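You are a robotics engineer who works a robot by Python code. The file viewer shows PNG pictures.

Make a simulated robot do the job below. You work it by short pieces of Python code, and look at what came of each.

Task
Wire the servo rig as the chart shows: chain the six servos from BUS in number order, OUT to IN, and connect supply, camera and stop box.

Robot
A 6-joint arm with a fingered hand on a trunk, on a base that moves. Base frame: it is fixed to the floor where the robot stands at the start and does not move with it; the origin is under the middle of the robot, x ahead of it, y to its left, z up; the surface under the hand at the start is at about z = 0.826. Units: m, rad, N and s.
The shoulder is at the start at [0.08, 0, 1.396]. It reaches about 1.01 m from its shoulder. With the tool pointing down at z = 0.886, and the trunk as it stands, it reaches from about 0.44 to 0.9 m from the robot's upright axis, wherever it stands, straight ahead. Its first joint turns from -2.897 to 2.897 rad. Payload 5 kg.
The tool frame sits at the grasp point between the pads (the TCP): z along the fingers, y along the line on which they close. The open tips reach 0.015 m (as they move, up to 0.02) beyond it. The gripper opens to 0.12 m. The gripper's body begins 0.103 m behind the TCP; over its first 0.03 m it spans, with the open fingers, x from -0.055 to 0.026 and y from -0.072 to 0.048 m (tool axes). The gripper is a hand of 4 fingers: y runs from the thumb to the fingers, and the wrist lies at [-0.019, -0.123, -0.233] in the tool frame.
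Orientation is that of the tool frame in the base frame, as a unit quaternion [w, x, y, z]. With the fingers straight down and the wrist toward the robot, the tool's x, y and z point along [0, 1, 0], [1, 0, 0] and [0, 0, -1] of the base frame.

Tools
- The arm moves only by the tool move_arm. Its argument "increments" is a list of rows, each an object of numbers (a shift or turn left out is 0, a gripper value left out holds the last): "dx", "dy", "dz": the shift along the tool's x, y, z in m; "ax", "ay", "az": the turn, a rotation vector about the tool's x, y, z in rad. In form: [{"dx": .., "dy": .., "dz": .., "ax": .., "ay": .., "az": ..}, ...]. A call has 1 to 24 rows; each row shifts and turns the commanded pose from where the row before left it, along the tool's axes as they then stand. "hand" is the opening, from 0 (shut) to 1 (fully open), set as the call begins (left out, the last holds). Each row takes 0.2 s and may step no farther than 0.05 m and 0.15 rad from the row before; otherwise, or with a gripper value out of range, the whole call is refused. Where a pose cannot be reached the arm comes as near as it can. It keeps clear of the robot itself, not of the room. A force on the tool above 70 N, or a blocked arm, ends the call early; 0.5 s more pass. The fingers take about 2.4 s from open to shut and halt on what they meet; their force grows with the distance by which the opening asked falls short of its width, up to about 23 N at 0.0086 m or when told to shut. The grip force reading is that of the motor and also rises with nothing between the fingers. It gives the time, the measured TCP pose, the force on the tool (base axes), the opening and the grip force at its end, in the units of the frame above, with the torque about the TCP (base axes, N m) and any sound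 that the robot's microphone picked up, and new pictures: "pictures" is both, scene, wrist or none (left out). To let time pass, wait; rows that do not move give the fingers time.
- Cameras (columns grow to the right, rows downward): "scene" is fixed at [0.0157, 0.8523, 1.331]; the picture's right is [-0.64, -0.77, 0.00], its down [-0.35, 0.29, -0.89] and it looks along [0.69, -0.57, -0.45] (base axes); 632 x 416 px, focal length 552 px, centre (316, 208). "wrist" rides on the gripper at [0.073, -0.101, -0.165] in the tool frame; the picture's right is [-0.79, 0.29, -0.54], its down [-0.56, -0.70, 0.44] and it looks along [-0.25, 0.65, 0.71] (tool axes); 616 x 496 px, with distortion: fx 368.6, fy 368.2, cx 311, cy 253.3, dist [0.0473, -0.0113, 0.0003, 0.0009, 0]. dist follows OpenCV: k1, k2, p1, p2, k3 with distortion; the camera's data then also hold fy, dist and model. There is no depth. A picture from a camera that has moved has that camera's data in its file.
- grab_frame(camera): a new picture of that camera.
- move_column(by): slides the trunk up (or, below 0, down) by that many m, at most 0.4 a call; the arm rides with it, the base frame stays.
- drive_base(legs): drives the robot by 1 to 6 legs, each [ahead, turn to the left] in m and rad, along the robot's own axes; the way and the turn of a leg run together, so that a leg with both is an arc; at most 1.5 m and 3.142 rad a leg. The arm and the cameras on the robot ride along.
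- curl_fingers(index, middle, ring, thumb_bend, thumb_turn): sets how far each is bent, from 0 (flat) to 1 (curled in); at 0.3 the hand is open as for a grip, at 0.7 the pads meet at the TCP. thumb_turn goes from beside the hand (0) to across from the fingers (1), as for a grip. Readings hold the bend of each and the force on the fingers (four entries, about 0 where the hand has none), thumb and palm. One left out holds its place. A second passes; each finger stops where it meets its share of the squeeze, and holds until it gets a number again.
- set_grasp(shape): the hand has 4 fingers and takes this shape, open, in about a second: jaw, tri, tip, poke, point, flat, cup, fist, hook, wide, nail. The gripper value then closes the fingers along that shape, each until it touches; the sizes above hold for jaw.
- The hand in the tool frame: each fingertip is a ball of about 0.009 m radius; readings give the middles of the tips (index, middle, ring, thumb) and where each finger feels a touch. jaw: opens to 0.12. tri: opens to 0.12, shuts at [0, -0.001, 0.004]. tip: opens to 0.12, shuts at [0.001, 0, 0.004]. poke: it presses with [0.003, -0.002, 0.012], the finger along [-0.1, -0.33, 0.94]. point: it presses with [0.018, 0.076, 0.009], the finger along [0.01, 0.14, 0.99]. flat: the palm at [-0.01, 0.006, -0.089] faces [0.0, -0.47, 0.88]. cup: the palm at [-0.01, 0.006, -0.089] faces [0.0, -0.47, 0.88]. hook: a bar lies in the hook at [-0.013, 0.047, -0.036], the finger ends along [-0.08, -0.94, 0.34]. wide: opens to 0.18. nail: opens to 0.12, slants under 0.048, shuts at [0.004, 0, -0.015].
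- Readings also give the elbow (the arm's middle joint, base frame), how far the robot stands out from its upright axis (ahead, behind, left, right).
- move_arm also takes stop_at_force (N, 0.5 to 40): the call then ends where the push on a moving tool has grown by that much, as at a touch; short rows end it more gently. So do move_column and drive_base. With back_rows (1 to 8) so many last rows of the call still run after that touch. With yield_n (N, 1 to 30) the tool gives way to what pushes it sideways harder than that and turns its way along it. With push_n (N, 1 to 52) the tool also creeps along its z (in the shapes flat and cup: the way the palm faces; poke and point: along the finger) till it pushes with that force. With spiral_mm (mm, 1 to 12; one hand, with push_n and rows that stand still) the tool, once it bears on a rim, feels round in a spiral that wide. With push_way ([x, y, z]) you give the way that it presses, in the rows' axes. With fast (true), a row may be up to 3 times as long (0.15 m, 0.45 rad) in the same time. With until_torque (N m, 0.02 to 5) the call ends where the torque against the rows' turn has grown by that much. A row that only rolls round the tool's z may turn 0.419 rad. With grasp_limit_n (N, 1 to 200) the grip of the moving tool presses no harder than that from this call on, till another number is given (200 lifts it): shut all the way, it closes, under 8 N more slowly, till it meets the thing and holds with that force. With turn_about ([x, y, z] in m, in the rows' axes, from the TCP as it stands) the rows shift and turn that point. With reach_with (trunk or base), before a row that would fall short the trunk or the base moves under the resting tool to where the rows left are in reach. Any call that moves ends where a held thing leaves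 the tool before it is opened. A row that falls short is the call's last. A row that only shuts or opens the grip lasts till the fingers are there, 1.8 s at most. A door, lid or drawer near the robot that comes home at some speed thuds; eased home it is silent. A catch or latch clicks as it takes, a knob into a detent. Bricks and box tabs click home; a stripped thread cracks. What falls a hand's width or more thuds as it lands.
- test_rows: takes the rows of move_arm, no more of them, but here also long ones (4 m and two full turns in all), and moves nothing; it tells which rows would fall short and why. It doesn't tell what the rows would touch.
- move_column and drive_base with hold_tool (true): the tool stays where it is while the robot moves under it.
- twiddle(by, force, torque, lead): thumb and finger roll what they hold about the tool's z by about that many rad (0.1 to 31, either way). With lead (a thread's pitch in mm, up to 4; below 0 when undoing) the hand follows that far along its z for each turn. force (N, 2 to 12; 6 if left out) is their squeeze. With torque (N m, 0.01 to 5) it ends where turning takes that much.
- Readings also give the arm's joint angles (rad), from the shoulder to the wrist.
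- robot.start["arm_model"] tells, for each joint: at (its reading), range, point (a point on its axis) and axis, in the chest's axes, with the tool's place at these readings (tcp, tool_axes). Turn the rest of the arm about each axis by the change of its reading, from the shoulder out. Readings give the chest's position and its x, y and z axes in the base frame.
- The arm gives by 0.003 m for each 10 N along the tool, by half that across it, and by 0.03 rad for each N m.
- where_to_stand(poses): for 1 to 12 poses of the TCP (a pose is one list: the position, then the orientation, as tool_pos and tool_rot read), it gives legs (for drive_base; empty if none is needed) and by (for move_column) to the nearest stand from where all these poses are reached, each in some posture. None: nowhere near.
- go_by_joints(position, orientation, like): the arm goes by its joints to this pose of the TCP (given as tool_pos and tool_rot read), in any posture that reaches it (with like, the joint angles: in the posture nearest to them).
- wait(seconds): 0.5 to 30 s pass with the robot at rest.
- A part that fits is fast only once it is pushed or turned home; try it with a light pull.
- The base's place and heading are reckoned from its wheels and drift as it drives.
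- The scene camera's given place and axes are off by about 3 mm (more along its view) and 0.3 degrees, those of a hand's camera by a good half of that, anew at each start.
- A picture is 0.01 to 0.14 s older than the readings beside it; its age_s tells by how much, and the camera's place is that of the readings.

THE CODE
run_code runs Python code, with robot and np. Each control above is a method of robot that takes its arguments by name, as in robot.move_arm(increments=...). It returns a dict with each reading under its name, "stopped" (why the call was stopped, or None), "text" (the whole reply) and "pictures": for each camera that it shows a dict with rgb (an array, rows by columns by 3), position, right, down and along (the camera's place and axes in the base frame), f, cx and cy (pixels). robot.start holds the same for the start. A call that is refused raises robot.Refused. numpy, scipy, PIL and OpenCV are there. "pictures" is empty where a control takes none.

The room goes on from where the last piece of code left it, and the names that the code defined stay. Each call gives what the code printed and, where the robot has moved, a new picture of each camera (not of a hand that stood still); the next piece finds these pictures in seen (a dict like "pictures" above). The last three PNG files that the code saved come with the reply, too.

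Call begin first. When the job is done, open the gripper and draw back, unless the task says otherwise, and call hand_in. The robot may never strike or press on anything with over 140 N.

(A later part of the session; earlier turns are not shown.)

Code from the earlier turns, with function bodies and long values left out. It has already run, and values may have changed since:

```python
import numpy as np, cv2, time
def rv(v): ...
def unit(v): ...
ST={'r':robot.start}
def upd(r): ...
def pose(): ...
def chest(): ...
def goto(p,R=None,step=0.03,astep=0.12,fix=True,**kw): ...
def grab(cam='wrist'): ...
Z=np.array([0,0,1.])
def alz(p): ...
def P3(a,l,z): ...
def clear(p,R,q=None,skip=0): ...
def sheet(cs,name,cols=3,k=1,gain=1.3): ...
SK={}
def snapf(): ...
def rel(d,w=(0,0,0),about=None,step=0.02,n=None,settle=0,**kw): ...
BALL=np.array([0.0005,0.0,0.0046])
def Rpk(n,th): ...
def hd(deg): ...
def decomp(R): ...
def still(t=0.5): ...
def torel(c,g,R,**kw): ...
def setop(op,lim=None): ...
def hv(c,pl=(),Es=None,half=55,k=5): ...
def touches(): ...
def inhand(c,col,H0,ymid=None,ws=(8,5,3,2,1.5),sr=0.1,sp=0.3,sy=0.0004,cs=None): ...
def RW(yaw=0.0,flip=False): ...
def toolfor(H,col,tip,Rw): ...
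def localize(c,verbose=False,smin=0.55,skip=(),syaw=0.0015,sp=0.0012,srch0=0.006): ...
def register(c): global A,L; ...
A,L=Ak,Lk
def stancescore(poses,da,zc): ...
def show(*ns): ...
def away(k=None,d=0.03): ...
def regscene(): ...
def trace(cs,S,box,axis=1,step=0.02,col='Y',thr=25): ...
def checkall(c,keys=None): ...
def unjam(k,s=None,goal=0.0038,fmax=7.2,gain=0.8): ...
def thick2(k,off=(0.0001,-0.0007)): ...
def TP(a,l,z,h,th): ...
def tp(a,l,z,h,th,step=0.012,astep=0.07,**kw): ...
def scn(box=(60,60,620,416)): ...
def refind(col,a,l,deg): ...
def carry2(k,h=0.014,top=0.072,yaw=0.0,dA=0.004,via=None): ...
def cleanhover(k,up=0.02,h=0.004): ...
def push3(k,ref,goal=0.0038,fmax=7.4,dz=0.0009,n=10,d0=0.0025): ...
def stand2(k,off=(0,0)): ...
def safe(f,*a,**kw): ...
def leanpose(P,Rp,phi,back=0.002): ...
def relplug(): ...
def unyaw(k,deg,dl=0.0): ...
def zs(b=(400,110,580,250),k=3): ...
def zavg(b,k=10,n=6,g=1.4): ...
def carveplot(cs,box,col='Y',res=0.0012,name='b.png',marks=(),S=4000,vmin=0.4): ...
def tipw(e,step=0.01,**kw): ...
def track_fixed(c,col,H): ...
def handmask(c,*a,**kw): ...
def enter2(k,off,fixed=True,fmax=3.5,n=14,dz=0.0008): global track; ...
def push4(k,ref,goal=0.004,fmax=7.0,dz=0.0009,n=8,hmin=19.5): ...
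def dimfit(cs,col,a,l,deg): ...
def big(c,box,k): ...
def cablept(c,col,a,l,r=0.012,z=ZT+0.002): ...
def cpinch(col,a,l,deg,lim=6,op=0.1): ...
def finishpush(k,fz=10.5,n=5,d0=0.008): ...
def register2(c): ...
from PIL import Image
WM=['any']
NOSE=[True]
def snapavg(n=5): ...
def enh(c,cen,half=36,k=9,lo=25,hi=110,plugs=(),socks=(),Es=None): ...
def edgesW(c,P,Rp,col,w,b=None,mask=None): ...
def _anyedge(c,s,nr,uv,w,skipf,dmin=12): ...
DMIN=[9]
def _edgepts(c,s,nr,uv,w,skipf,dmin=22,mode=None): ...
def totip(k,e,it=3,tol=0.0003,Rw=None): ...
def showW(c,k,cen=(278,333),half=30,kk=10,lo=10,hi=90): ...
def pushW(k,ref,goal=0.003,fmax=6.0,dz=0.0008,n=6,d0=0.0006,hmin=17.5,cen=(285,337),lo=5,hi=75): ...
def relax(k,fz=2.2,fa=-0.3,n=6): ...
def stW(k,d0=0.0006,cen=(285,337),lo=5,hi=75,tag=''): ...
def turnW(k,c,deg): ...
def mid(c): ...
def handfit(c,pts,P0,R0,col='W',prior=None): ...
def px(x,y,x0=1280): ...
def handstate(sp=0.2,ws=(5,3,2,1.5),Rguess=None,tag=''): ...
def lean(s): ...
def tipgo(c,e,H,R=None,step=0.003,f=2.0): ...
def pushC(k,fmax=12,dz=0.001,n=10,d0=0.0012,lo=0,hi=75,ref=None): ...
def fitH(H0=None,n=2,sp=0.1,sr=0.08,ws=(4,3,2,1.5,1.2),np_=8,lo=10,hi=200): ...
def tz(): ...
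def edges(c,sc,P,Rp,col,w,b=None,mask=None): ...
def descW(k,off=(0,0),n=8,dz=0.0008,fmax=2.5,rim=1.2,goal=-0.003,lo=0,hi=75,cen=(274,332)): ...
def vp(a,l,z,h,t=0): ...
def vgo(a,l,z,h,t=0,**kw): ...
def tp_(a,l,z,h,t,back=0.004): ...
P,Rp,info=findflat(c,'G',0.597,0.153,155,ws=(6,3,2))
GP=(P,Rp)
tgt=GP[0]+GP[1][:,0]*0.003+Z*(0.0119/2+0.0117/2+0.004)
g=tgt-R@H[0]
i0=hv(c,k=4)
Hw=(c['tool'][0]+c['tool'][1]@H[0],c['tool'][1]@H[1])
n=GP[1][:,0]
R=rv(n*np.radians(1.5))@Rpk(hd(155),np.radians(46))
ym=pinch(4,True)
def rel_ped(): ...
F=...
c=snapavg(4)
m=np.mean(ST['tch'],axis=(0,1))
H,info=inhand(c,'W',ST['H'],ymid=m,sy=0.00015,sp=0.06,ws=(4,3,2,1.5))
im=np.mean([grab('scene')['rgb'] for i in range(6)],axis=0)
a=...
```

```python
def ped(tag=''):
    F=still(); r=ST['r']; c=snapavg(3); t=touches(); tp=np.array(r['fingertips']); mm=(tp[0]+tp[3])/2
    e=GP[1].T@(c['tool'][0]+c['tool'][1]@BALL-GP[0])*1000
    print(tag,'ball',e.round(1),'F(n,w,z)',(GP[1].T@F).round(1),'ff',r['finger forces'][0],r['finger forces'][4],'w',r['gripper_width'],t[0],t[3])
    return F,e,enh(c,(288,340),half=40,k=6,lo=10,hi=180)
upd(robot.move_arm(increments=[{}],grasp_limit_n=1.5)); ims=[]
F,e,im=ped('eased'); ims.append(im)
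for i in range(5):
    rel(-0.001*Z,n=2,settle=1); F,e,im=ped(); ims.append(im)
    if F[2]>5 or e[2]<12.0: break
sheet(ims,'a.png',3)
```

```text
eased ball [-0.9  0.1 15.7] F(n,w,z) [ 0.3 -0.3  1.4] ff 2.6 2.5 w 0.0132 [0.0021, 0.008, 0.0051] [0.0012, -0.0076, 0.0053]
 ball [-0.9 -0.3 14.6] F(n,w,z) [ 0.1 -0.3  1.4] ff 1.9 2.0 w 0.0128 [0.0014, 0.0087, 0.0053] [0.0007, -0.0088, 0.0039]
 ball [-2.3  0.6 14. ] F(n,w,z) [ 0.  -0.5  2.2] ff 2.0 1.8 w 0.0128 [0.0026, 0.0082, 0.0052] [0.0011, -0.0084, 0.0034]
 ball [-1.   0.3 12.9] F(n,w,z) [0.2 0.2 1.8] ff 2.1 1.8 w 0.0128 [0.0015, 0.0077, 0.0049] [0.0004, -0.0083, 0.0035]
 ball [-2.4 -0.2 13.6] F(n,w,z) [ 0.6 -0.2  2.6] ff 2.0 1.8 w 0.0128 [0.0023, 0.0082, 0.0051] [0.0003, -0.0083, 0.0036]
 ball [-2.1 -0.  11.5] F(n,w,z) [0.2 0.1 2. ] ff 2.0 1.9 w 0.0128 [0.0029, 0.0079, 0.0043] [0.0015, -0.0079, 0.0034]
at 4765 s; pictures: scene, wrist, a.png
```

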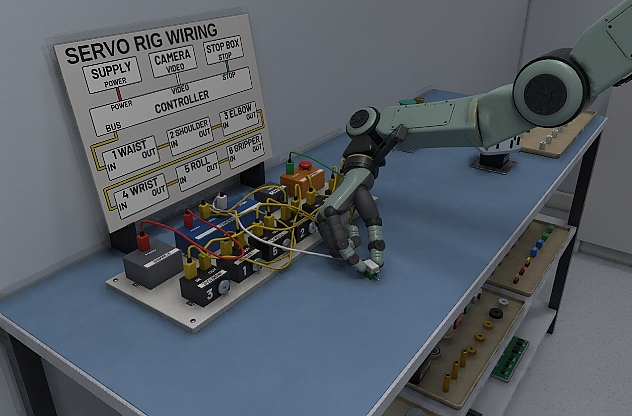

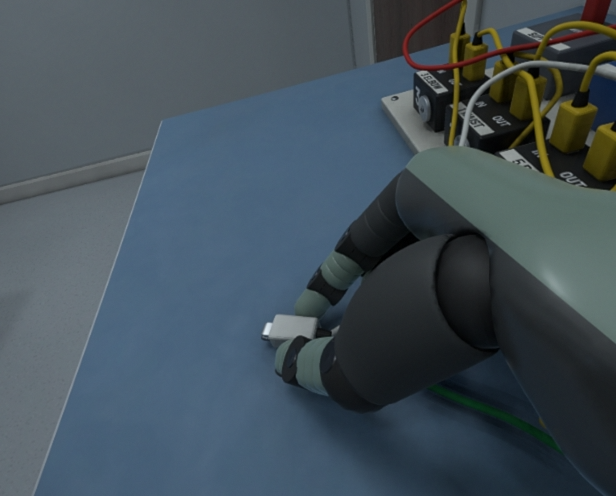

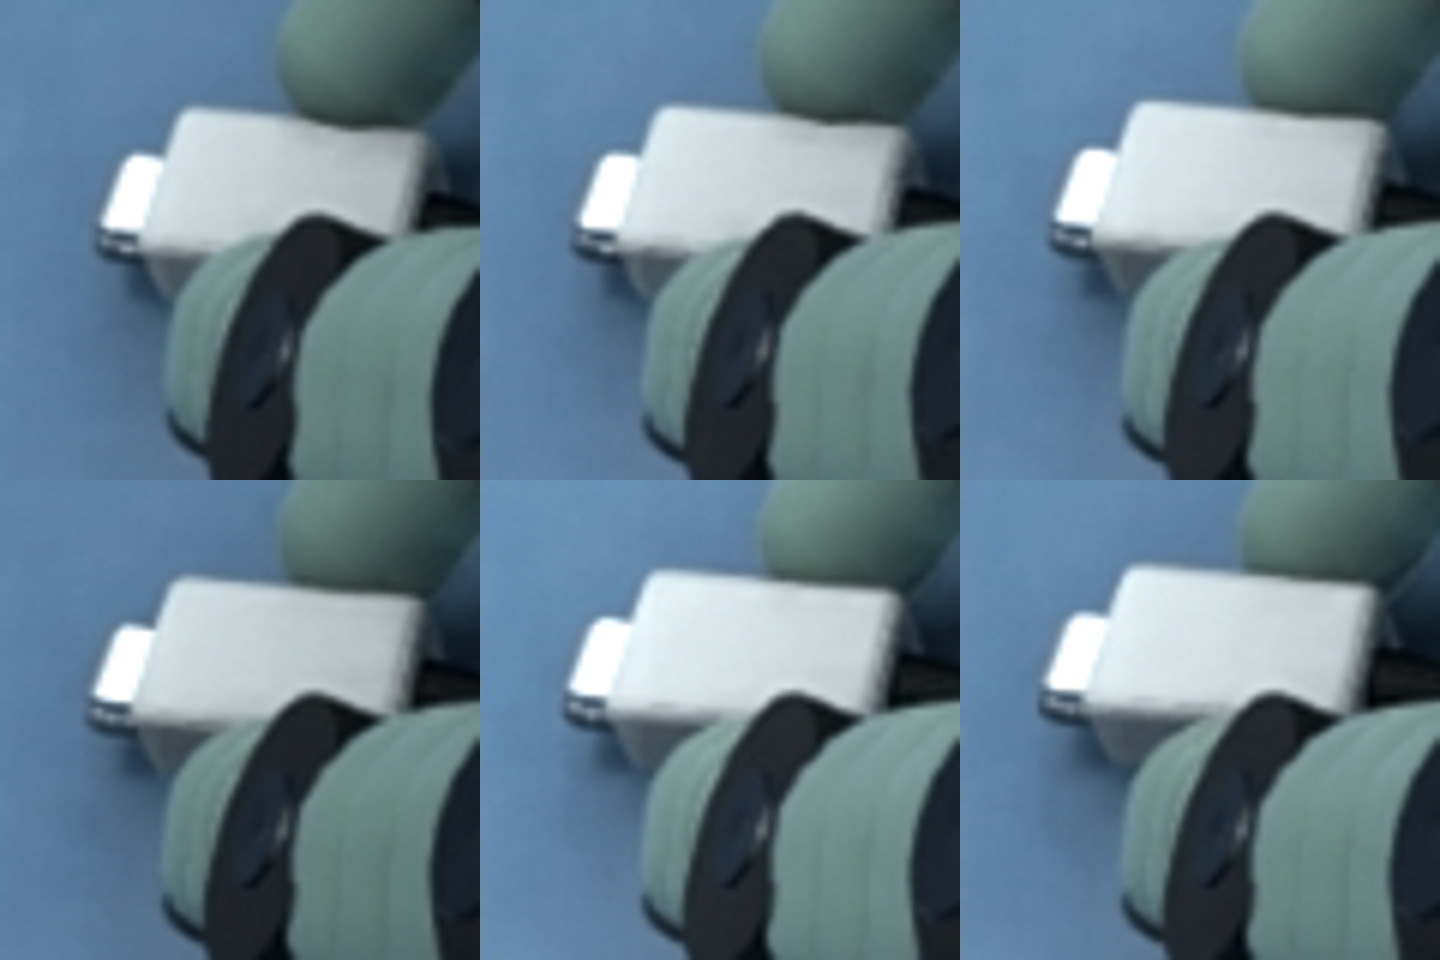

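```python
ym=pinch(6,True); c=snapavg(6); H0=(ST['H'][0]+ST['H'][1][:,2]*0.0043,ST['H'][1])
H,info=inhand(c,'W',H0,ymid=ym,sy=0.00015,sp=0.06,ws=(4,3,2,1.5)); print(info['txt']); print(GP[1].T@(info['world'][0]-GP[0])*1000)
sheet([enh(c,(288,335),half=40,k=9,lo=10,hi=180,plugs=[(*info['world'],'W')]),zs((335,235,405,305),10)],'a.png',2)
```

```text
in hand: centre [ 4.2  0.3 10. ] pitch 52.3 w [ 0.077 -0.997  0.014] pinch at(n,w,t) [-5.9  0.   1.1] n=20 med 0.15 inl 0.90
[ 4.3279 -0.1281 10.3959]
at 4767 s; pictures: scene, wrist, a.png
```

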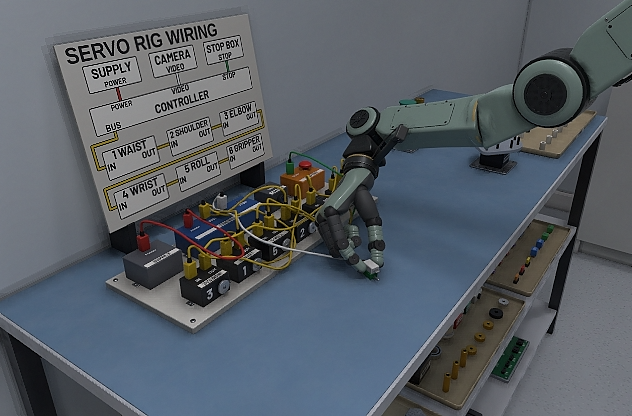

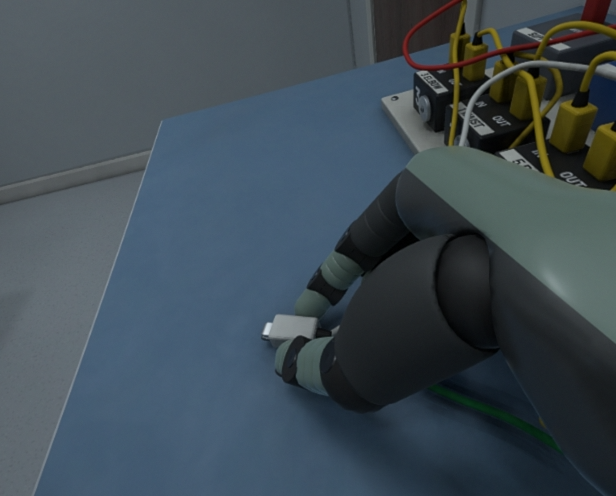

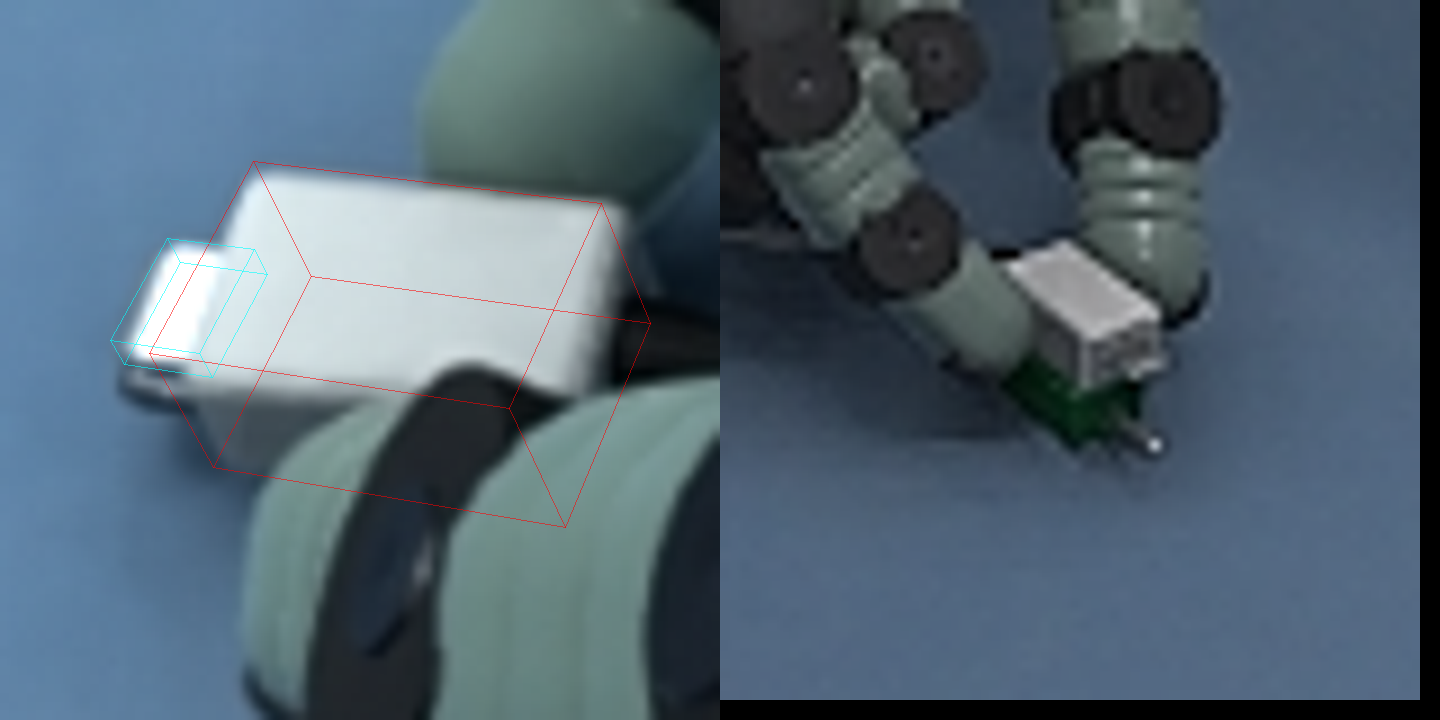

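```python
rel(0.0005*Z,n=1,settle=1); upd(robot.move_arm(increments=[{}]*3,grasp_limit_n=12)); still(1.5); F,e,im0=ped('12N')
Rs=[snapf()['tool'][1] for i in range(3)]+[pose()[1]]
tup=unit(np.mean([R_.T@Z for R_ in Rs],axis=0)); print('up in tool',tup,np.degrees(np.arctan2(tup[0],-tup[2])))
rel(0.004*Z,step=0.001); rel(0.016*Z,step=0.004); F,e,im1=ped('lifted'); ST['centred']=True
ym=pinch(8,True); tch=np.mean(ST['tch'],axis=0); print(tch, unit(tch[0]-tch[1]))
sheet([im0,im1,zs((320,210,420,310),5)],'a.png',3)
```

```text
12N ball [-2.  -0.  11.1] F(n,w,z) [ 0.1 -0.5  0.7] ff 5.2 5.2 w 0.014 [0.0017, 0.0082, 0.0041] [0.0025, -0.0078, 0.0039]
up in tool [ 0.7151 -0.0272 -0.6985] 45.6715242031207
lifted ball [-3.1 -0.3 30.8] F(n,w,z) [-0.2  0.  -0.2] ff 5.1 5.2 w 0.014 [0.0014, 0.008, 0.0036] [0.0006, -0.008, 0.0042]
[[ 0.0021  0.0079  0.0041]
 [ 0.0009 -0.0082  0.0039]] [0.0707 0.9974 0.0109]
at 4776 s; pictures: scene, wrist, a.png
```

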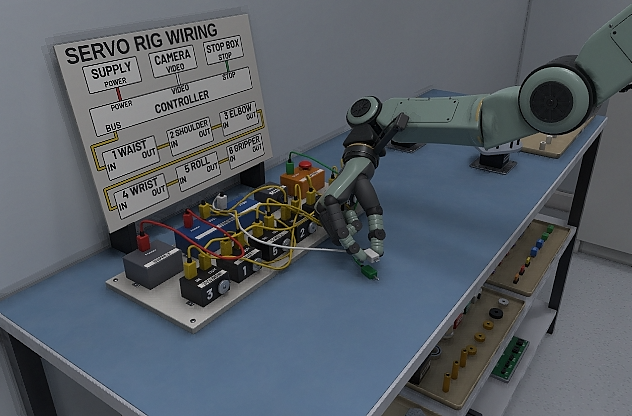

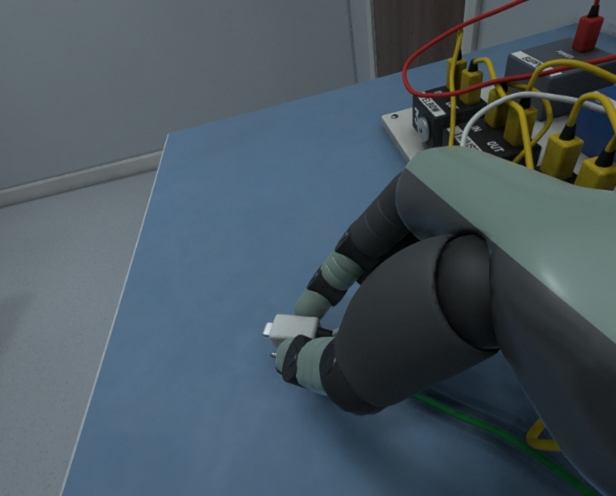

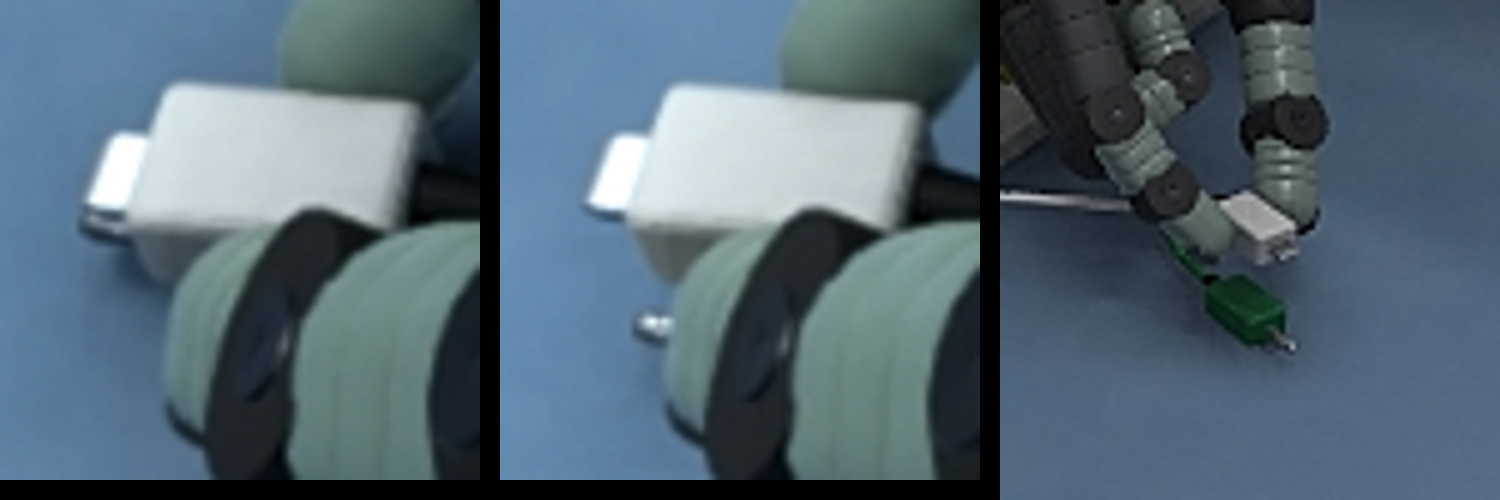

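```python
rel(-0.012*Z,step=0.004)
setop(0,12); still(1.5); F,e,im0=ped('12N'); print(ST['r']['gripper_force'])
still(2.0); F,e,im1=ped('later')
sheet([im0,im1],'a.png',3)
```

```text
12N ball [-1.8 -0.3 18.5] F(n,w,z) [ 0.1  0.  -0. ] ff 5.1 5.0 w 0.014 [0.0021, 0.0078, 0.0044] [0.001, -0.008, 0.0033]
5.5
later ball [-1.8 -0.3 18.5] F(n,w,z) [-0.2 -0.1  0.2] ff 5.1 5.2 w 0.014 [0.0009, 0.0076, 0.0039] [0.0012, -0.0081, 0.0037]
at 4782 s; pictures: scene, wrist, a.png
```

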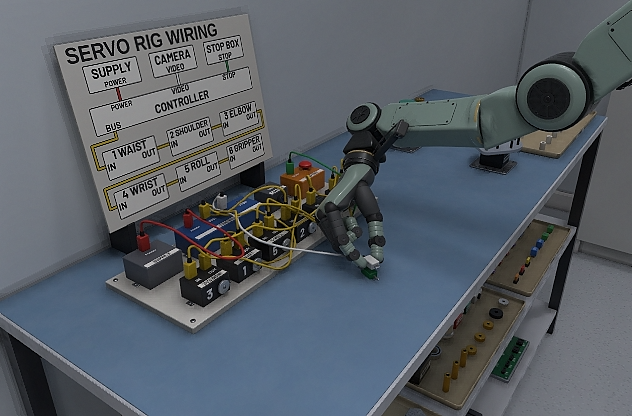

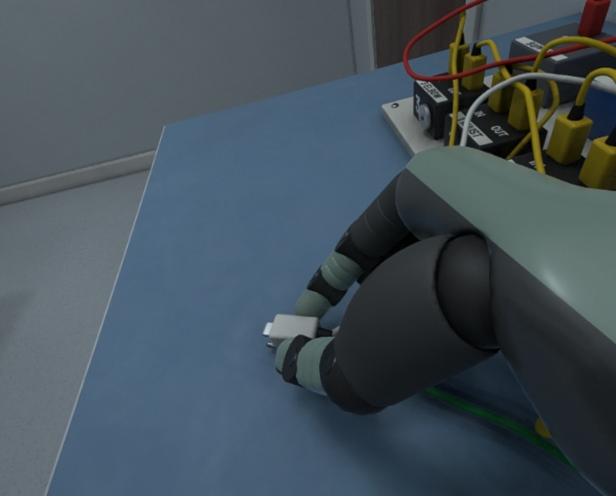

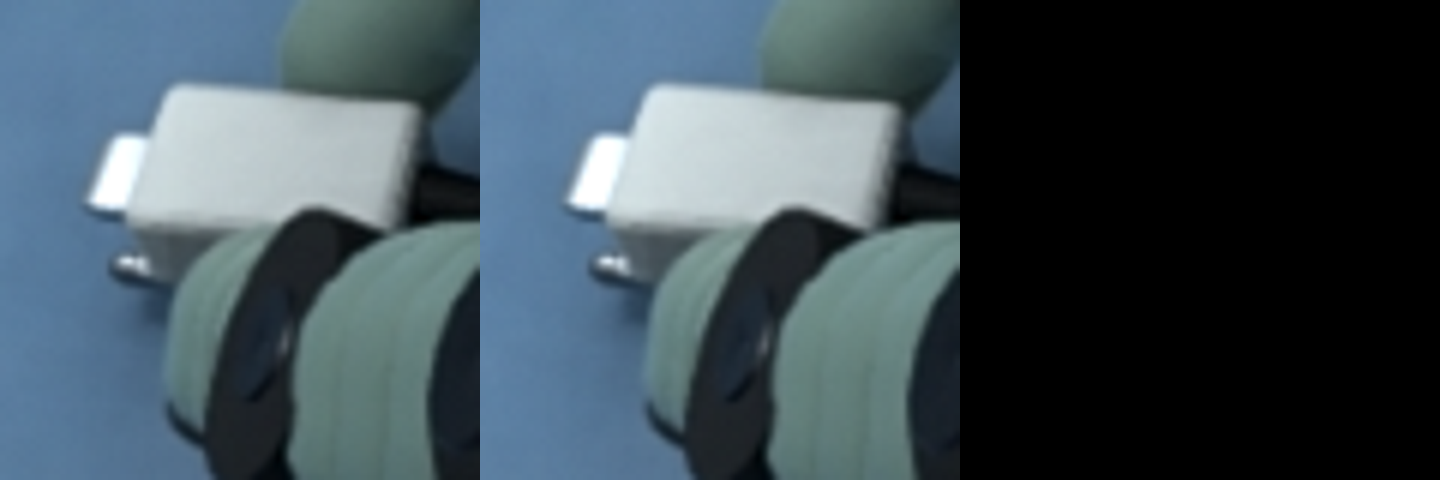

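```python
ims=[]
for lim in (18,25):
    setop(0,lim); still(1.5); F,e,im0=ped(str(lim)); print(ST['r']['gripper_force']); ims.append(im0)
    if ST['r']['finger forces'][0]>9.5: break
sheet(ims,'a.png',3)
```

```text
18 ball [-1.8 -0.3 18.5] F(n,w,z) [ 0.2 -0.1 -0.2] ff 7.5 7.4 w 0.0129 [0.0011, 0.0081, 0.0041] [0.0011, -0.0076, 0.0041]
8.1
25 ball [-1.8 -0.3 18.5] F(n,w,z) [ 0.2 -0.2 -0.1] ff 9.0 9.1 w 0.0114 [0.0019, 0.0084, 0.0033] [0.0009, -0.0083, 0.0038]
10.3
at 4787 s; pictures: scene, wrist, a.png
```

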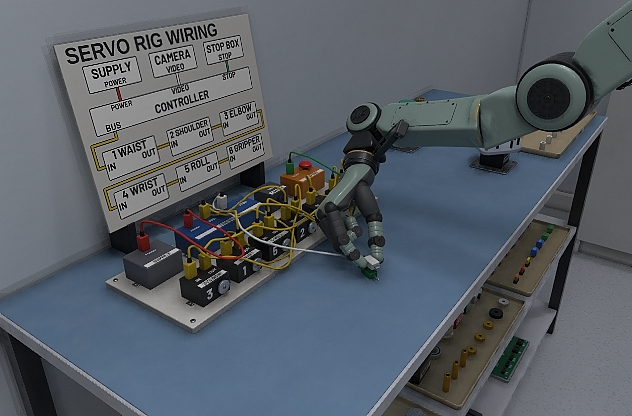

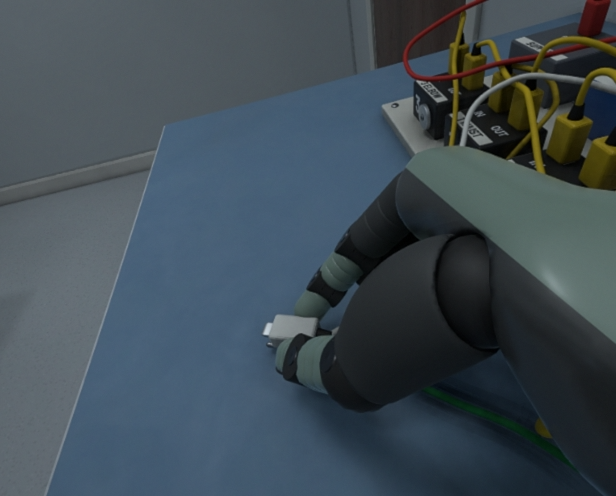

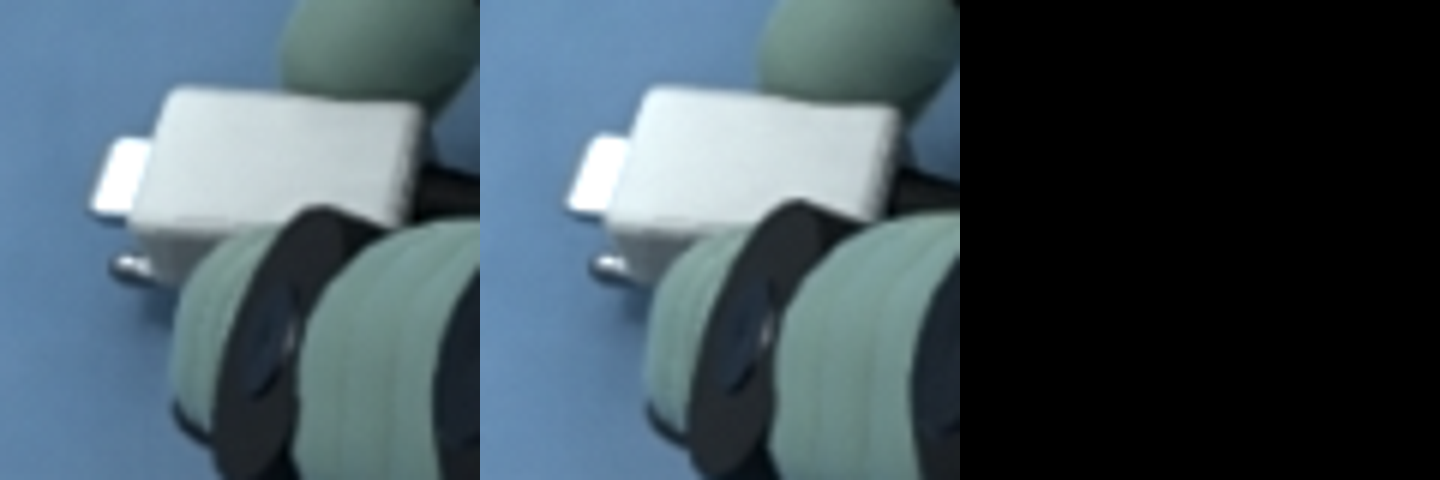

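```python
setop(0,12); still()
rel(-0.005*Z,step=0.002,settle=1)
for i in range(6):
    rel(-0.0008*Z,n=2,settle=1); F=still()
    if F[2]>0.6: break
F,e,i0=ped('rest')
setop(0.10); F,e,i1=ped('0.10')
setop(0,12); still(1.0); F,e,i2=ped('shut')
sheet([i0,i1,i2],'a.png',3)
```

```text
rest ball [-1.5  1.1 11.1] F(n,w,z) [-0.1 -0.6  1.3] ff 5.8 5.4 w 0.0123 [0.001, 0.0076, 0.0047] [0.0006, -0.008, 0.004]
0.10 ball [-1.3  1.3 10.9] F(n,w,z) [-0.7  0.2  0.8] ff 1.5 1.4 w 0.013 [0.0013, 0.0089, 0.0049] [0.0014, -0.0086, 0.0041]
shut ball [-1.4  1.3 11. ] F(n,w,z) [-0.   0.3  0.4] ff 5.0 5.1 w 0.0119 [0.0012, 0.0088, 0.0057] [0.0013, -0.0076, 0.0041]
at 4798 s; pictures: scene, wrist, a.png
```

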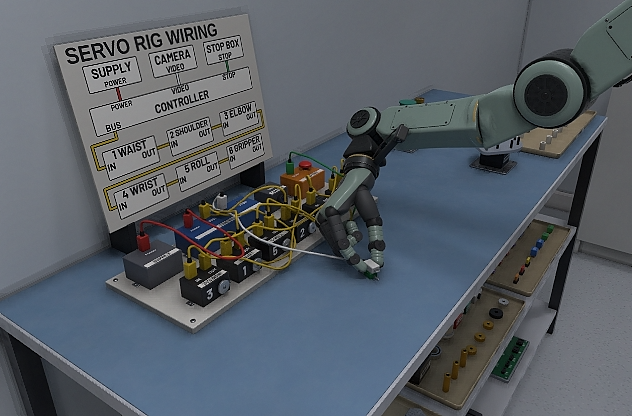

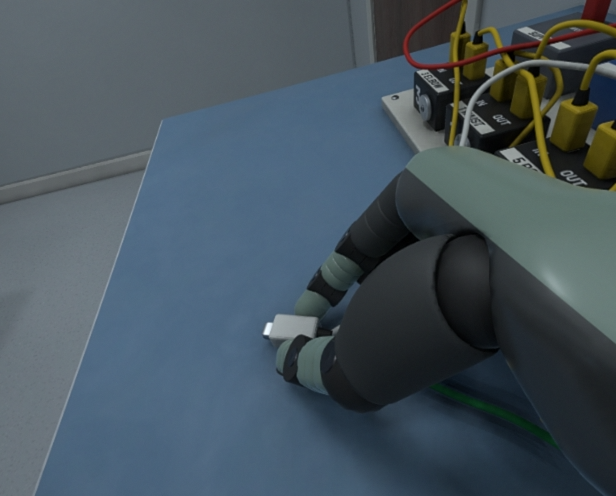

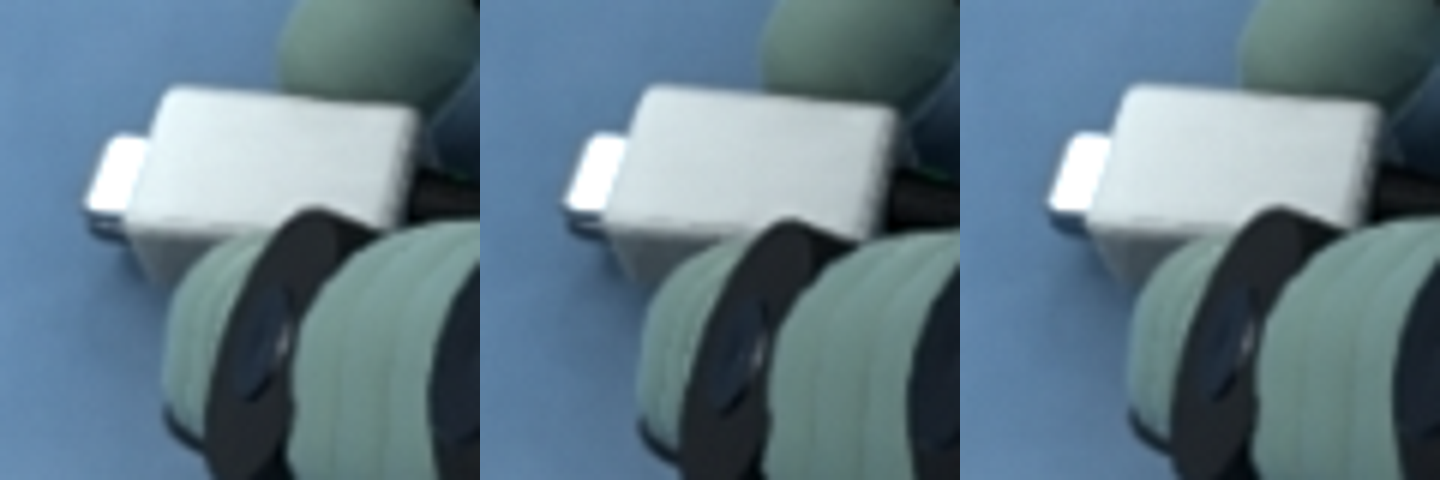

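```python
setop(0.105); still(); 
r=setop(0.128); print(r['finger forces'],r['gripper_width'])
if max(r['finger forces'][0],r['finger forces'][4])>0.3:
    r=upd(robot.move_arm(increments=[{}])); print(r['finger forces'],r['gripper_width'])
setop(0,12); still(1.5); F,e,i2=ped('shut')
sheet([i2,zs((335,235,405,305),7)],'a.png',3)
```

```text
[1.7, 0.1, 0.0, 0.0, 1.7, 0.0] 0.0172
[2.9, 0.0, 0.1, 0.1, 2.8, 0.0] 0.0173
shut ball [-1.4  1.2 10.8] F(n,w,z) [-0.4 -0.2  0.1] ff 10.9 10.9 w 0.0137 [0.001, 0.0093, 0.0039] [0.0014, -0.0066, 0.0041]
at 4803 s; pictures: scene, wrist, a.png
```

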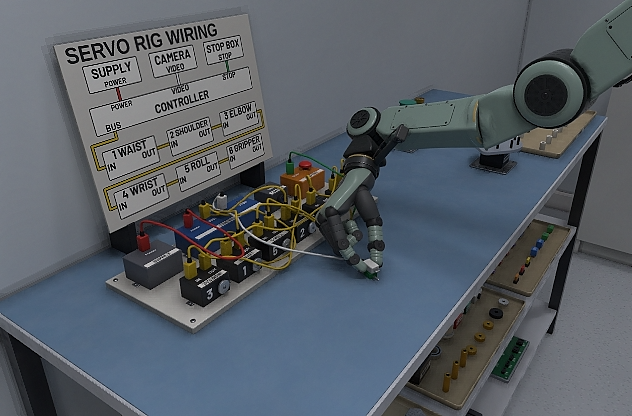

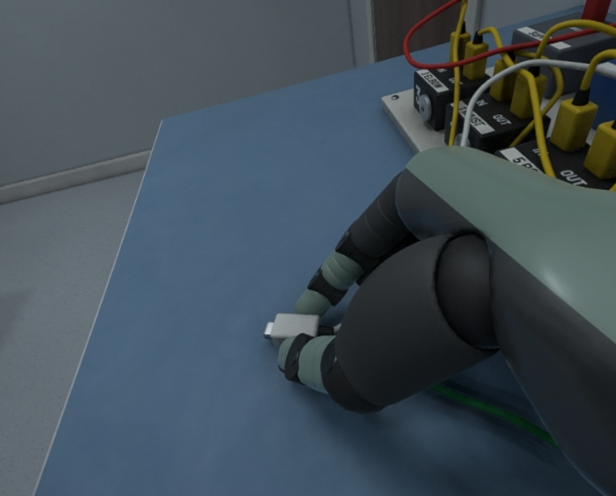

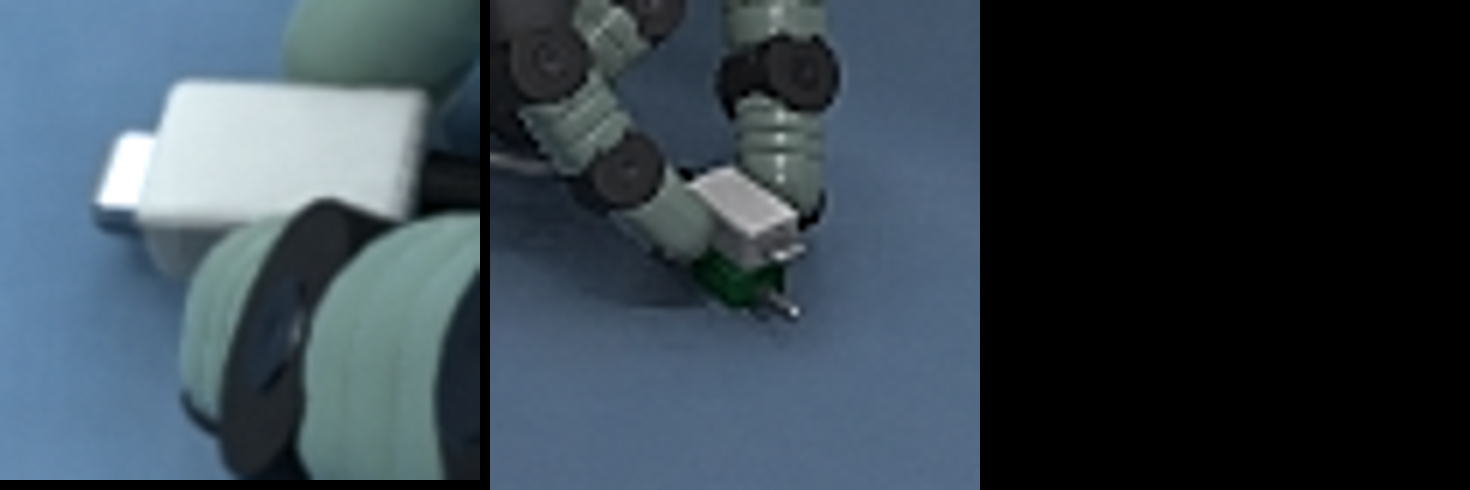

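```python
Rs=[snapf()['tool'][1],pose()[1]]
tup=unit(np.mean([R_.T@Z for R_ in Rs],axis=0)); print('up in tool',tup,np.degrees(np.arctan2(tup[0],-tup[2])))
rel(0.004*Z,step=0.001); rel(0.03*Z+0.02*L,step=0.005); F,e,im1=ped('lifted')
ym=pinch(10,True); tch=np.mean(ST['tch'],axis=0); print(tch, unit(tch[0]-tch[1]))
WM[0]='free'; NOSE[0]=True; print(DMIN)
w=-unit(np.array([0.03,1,0.0])); t=unit(tup-w*(tup@w)); nn=np.cross(w,t)
H0=(ym+nn*0.0055-t*0.0005,np.array([nn,w,t]).T)
H,c,ym,im=fitH(H0,sp=0.02,sr=0.05)
sheet([im],'a.png',1)
```

```text
up in tool [ 0.7165 -0.0264 -0.6971] 45.78278988693316
lifted ball [  6.4 -17.4  47.9] F(n,w,z) [0.1 0.2 0.1] ff 11.0 10.9 w 0.0137 [0.0012, 0.0086, 0.0037] [0.0012, -0.0068, 0.0026]
[[ 0.001   0.0098  0.004 ]
 [ 0.001  -0.0062  0.0038]] [0.0019 0.9999 0.0106]
[8]
in hand: centre [2.8 1.8 8. ] pitch 48.0 w [-0.065 -0.998 -0.026] pinch at(n,w,t) [-4.2 -0.   1.3] n=55 med 0.16 inl 0.86
in hand: centre [2.8 1.8 8. ] pitch 48.0 w [-0.065 -0.998 -0.026] pinch at(n,w,t) [-4.2 -0.   1.3] n=55 med 0.16 inl 0.84
at 4812 s; pictures: scene, wrist, a.png
```

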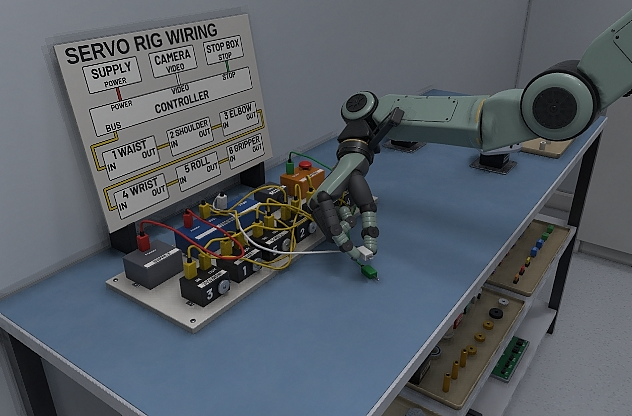

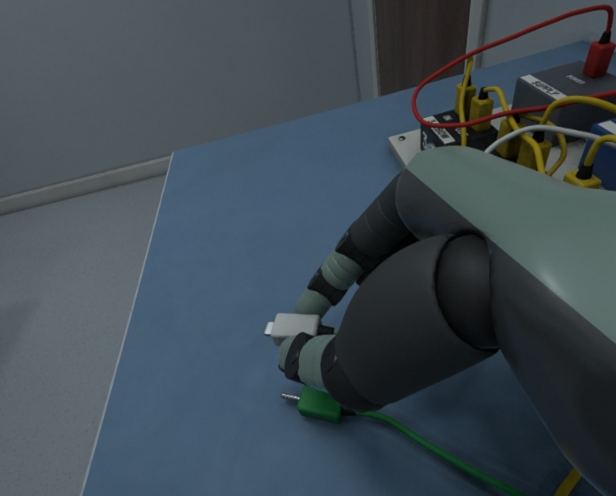

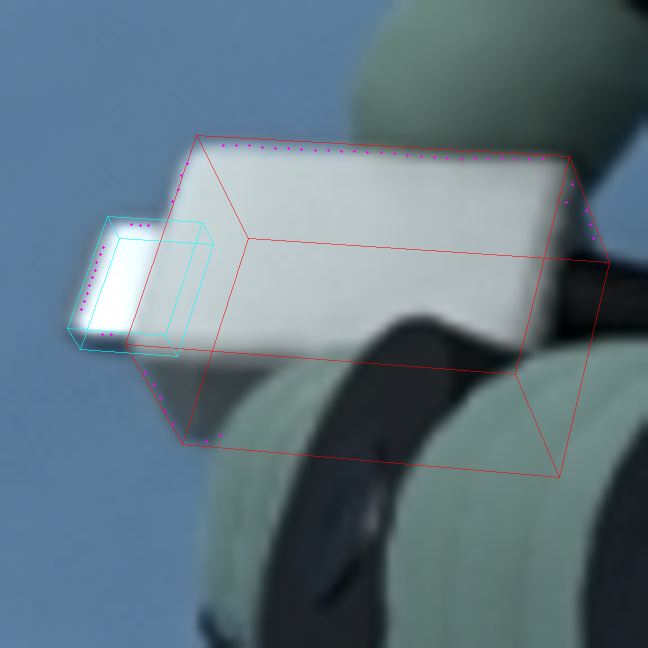

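```python
ST['H']=H; HW=H; k='CAM'; ST['Rw']=RW(0)
pc,Rc_=toolfor(H,'W',SK[k][1],ST['Rw']); print(decomp(Rc_),alz(pc),clear(pc,Rc_,None,6))
way=[(0.63,0.175,0.94,155,25),(0.66,0.165,1.01,160,-5),(0.72,0.13,1.02,170,-30),(0.80,0.09,0.985,180,-42),(0.86,0.064,0.96,180,-42),(0.8895,0.064,0.89,180,-42)]
for w in way: print(w,[round(float(stancescore([vp(*w)],0,zc)),2) for zc in (1.38,1.43,1.47)],round(clear(*vp(*w),None,0)[0],3))
```

```text
(np.float64(178.23256654969487), np.float64(-0.7340703344466746), array([-0.0466,  0.001 ,  0.042 ])) [0.8861 0.0622 0.8989] (0.03303505484816306, (4, 6))
(0.63, 0.175, 0.94, 155, 25) [0.1, 0.19, 0.27] 0.101
(0.66, 0.165, 1.01, 160, -5) [0.1, 0.21, 0.3] 0.148
(0.72, 0.13, 1.02, 170, -30) [0.33, 0.44, 0.53] 0.143
(0.8, 0.09, 0.985, 180, -42) [0.56, 0.66, 0.74] 0.106
(0.86, 0.064, 0.96, 180, -42) [0.67, 0.76, 0.84] 0.076
(0.8895, 0.064, 0.89, 180, -42) [0.85, 0.71, 0.51] 0.006
at 4812 s; pictures: none, as the robot has not moved
```

```python
anc=P3(0.8895,0.189,0.91); ims=[]
for w in way[:3]:
    vgo(*w); ims.append(zs((150,80,430,320),2))
sheet(ims,'a.png',3)
```

```text
(0.63, 0.175, 0.94, 155, 25) F [ 0.1  0.1 -0.4] ff 10.3 chord 0.262 None
(0.66, 0.165, 1.01, 160, -5) F [-0.2  0.3 -0.3] ff 10.3 chord 0.251 None
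(0.72, 0.13, 1.02, 170, -30) F [ 0.  -0.4 -0.3] ff 10.1 chord 0.211 None
at 4822 s; pictures: scene, wrist, a.png
```

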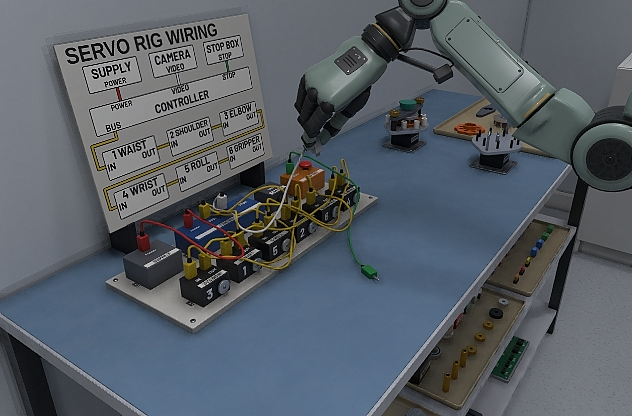

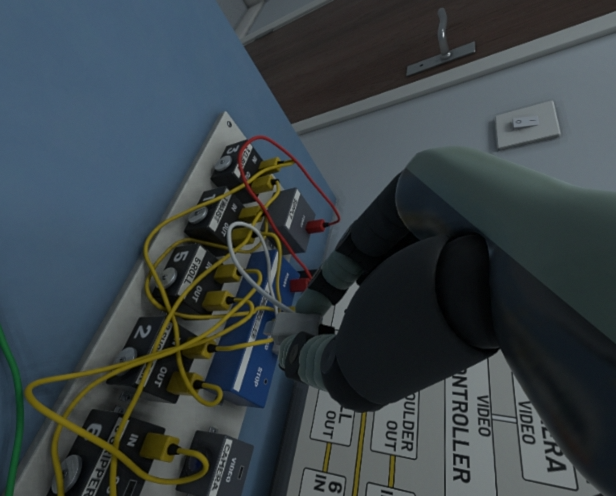

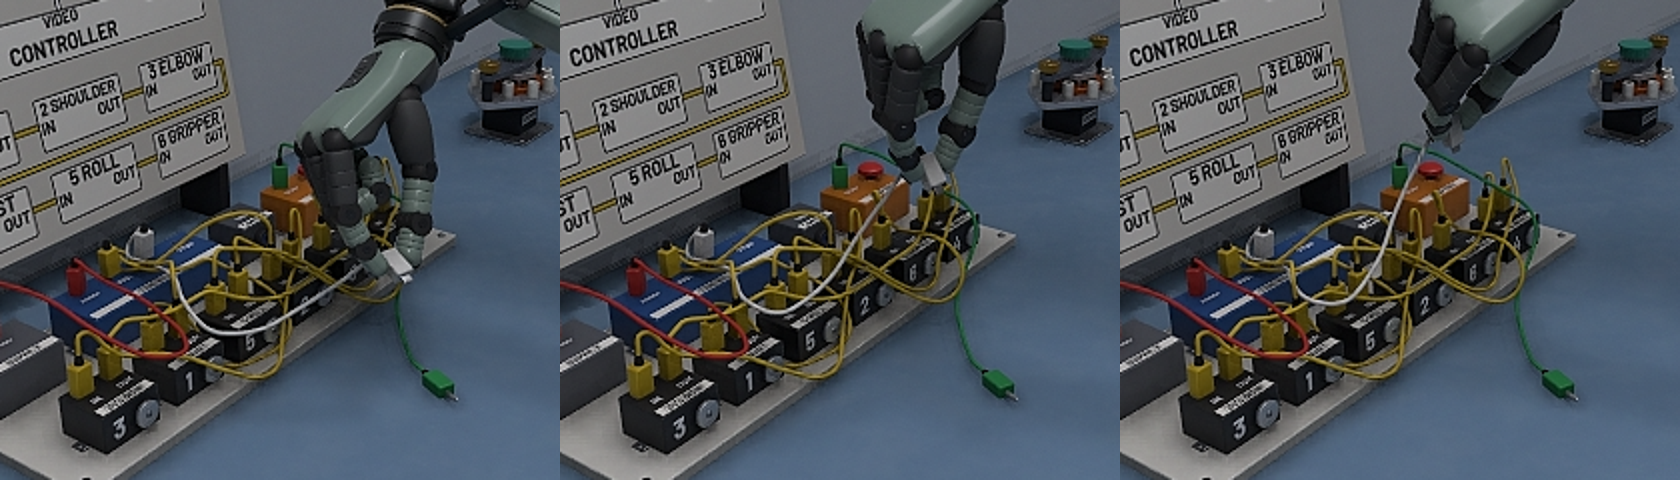

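```python
ims=[]
for w in way[3:5]:
    vgo(*w); ims.append(zs((150,80,430,320),2))
c=snapavg(2); register(c); ims.append(Image.fromarray(np.clip(c['rgb'],0,255).astype(np.uint8)))
sheet(ims,'a.png',3)
```

```text
(0.8, 0.09, 0.985, 180, -42) F [ 0.2 -0.1 -0.2] ff 10.7 chord 0.153 None
(0.86, 0.064, 0.96, 180, -42) F [0.1 0.1 0.1] ff 10.8 chord 0.138 None
loc [ 0.9 -1.1  0.7] rot [ 0.9  0.1 -1. ] sd [0.11 0.09 0.11] n 21 med err 0.10 max 0.32
at 4827 s; pictures: scene, wrist, a.png
```

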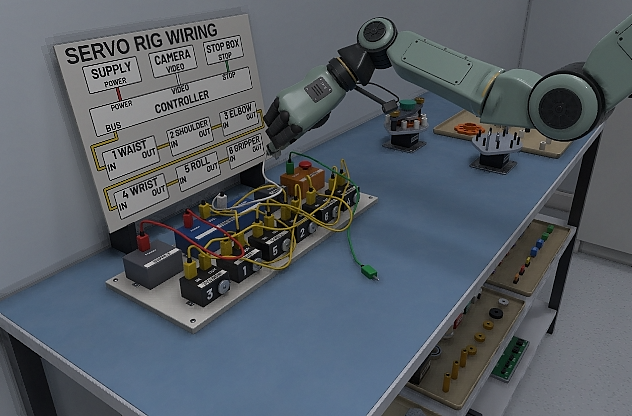

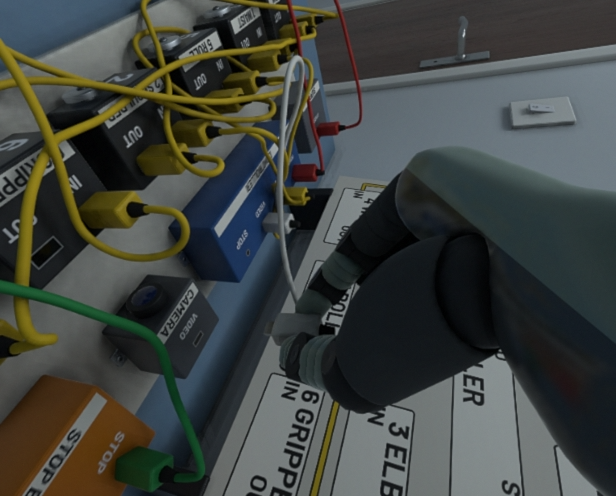

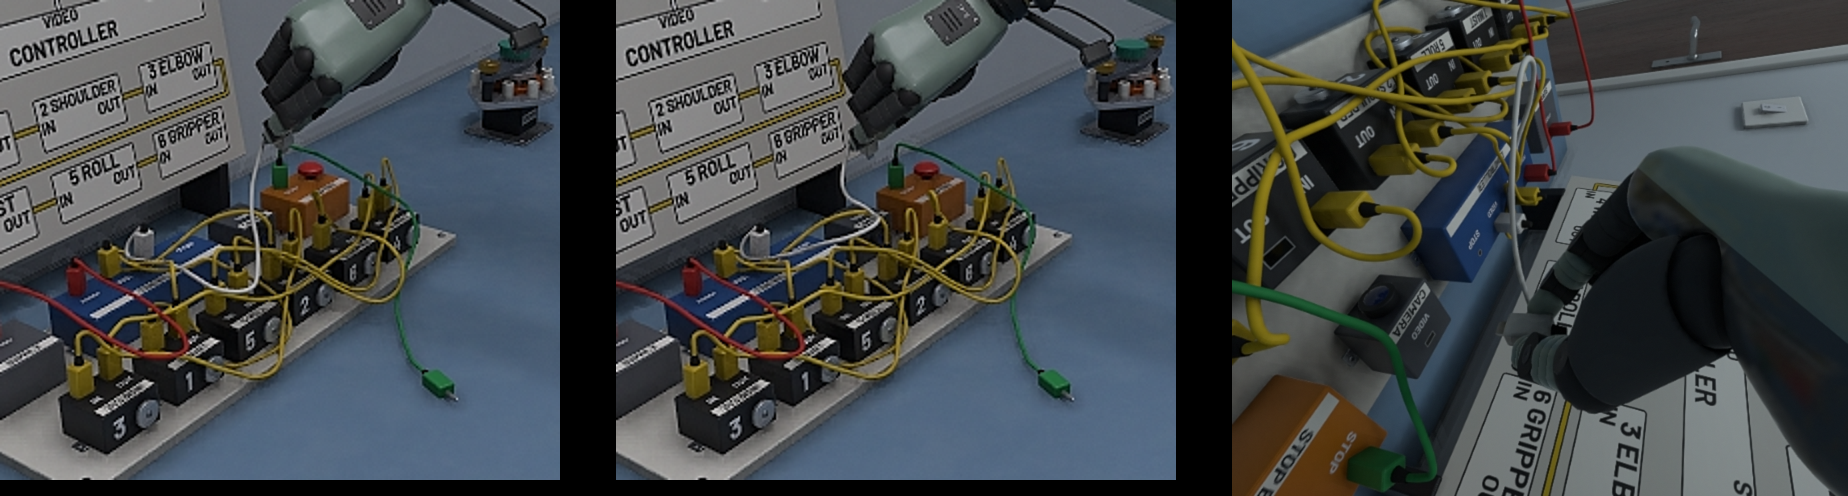

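```python
p,R=toolfor(ST['H'],'W',SK[k][1]+P3(-0.008,0,0.04),ST['Rw']); r=goto(p,R,step=0.006,stop_at_force=2.5); print(r['stopped'],alz(still()))
i0=zs((170,130,380,280),3)
c=totip(k,np.array([-0.002,0,0.015]),it=2)
sheet([i0,zs((170,130,380,280),3),enh(c,(270,335),half=60,k=6,lo=0,hi=90,plugs=[(c['tool'][0]+c['tool'][1]@ST['H'][0],c['tool'][1]@ST['H'][1],'W')],socks=[k])],'a.png',3)
```

```text
None [-0.115 -0.31   0.04 ]
tip [-2.14  0.17 14.67] F [-0.  -0.  -0.1] lm 11
at 4832 s; pictures: scene, wrist
```

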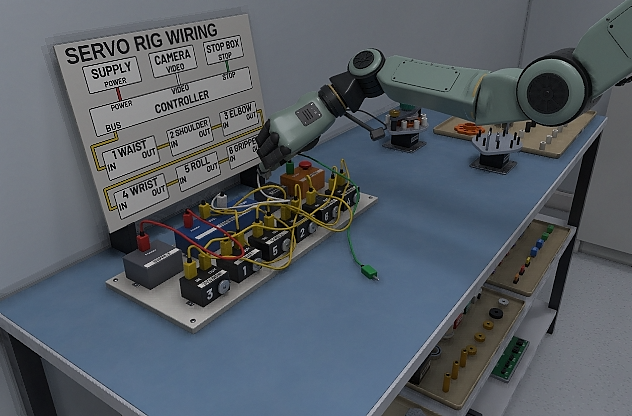

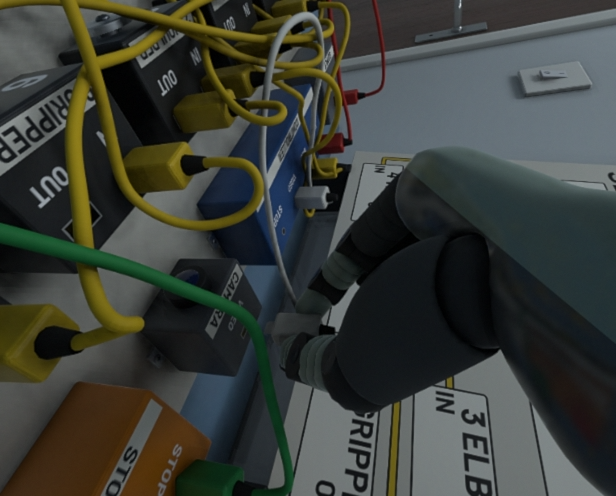

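```python
def sW(c,cen=(275,332),half=36,kk=9,lo=0,hi=75,ov=True):
    return enh(c,cen,half=half,k=kk,lo=lo,hi=hi,plugs=[(c['tool'][0]+c['tool'][1]@ST['H'][0],c['tool'][1]@ST['H'][1],ST['col'])] if ov else [],socks=[k] if ov else [])
c=totip(k,np.array([0,0,0.005]),it=2); c,li=localize(snapavg(8),skip=(k,))
sheet([sW(c),sW(c,ov=False),zs((200,140,380,280),3)],'a.png',3)
```

```text
tip [-0.26  1.42  5.09] F [-0.  -0.   0.2] lm 10
at 4835 s; pictures: scene, wrist, a.png
```

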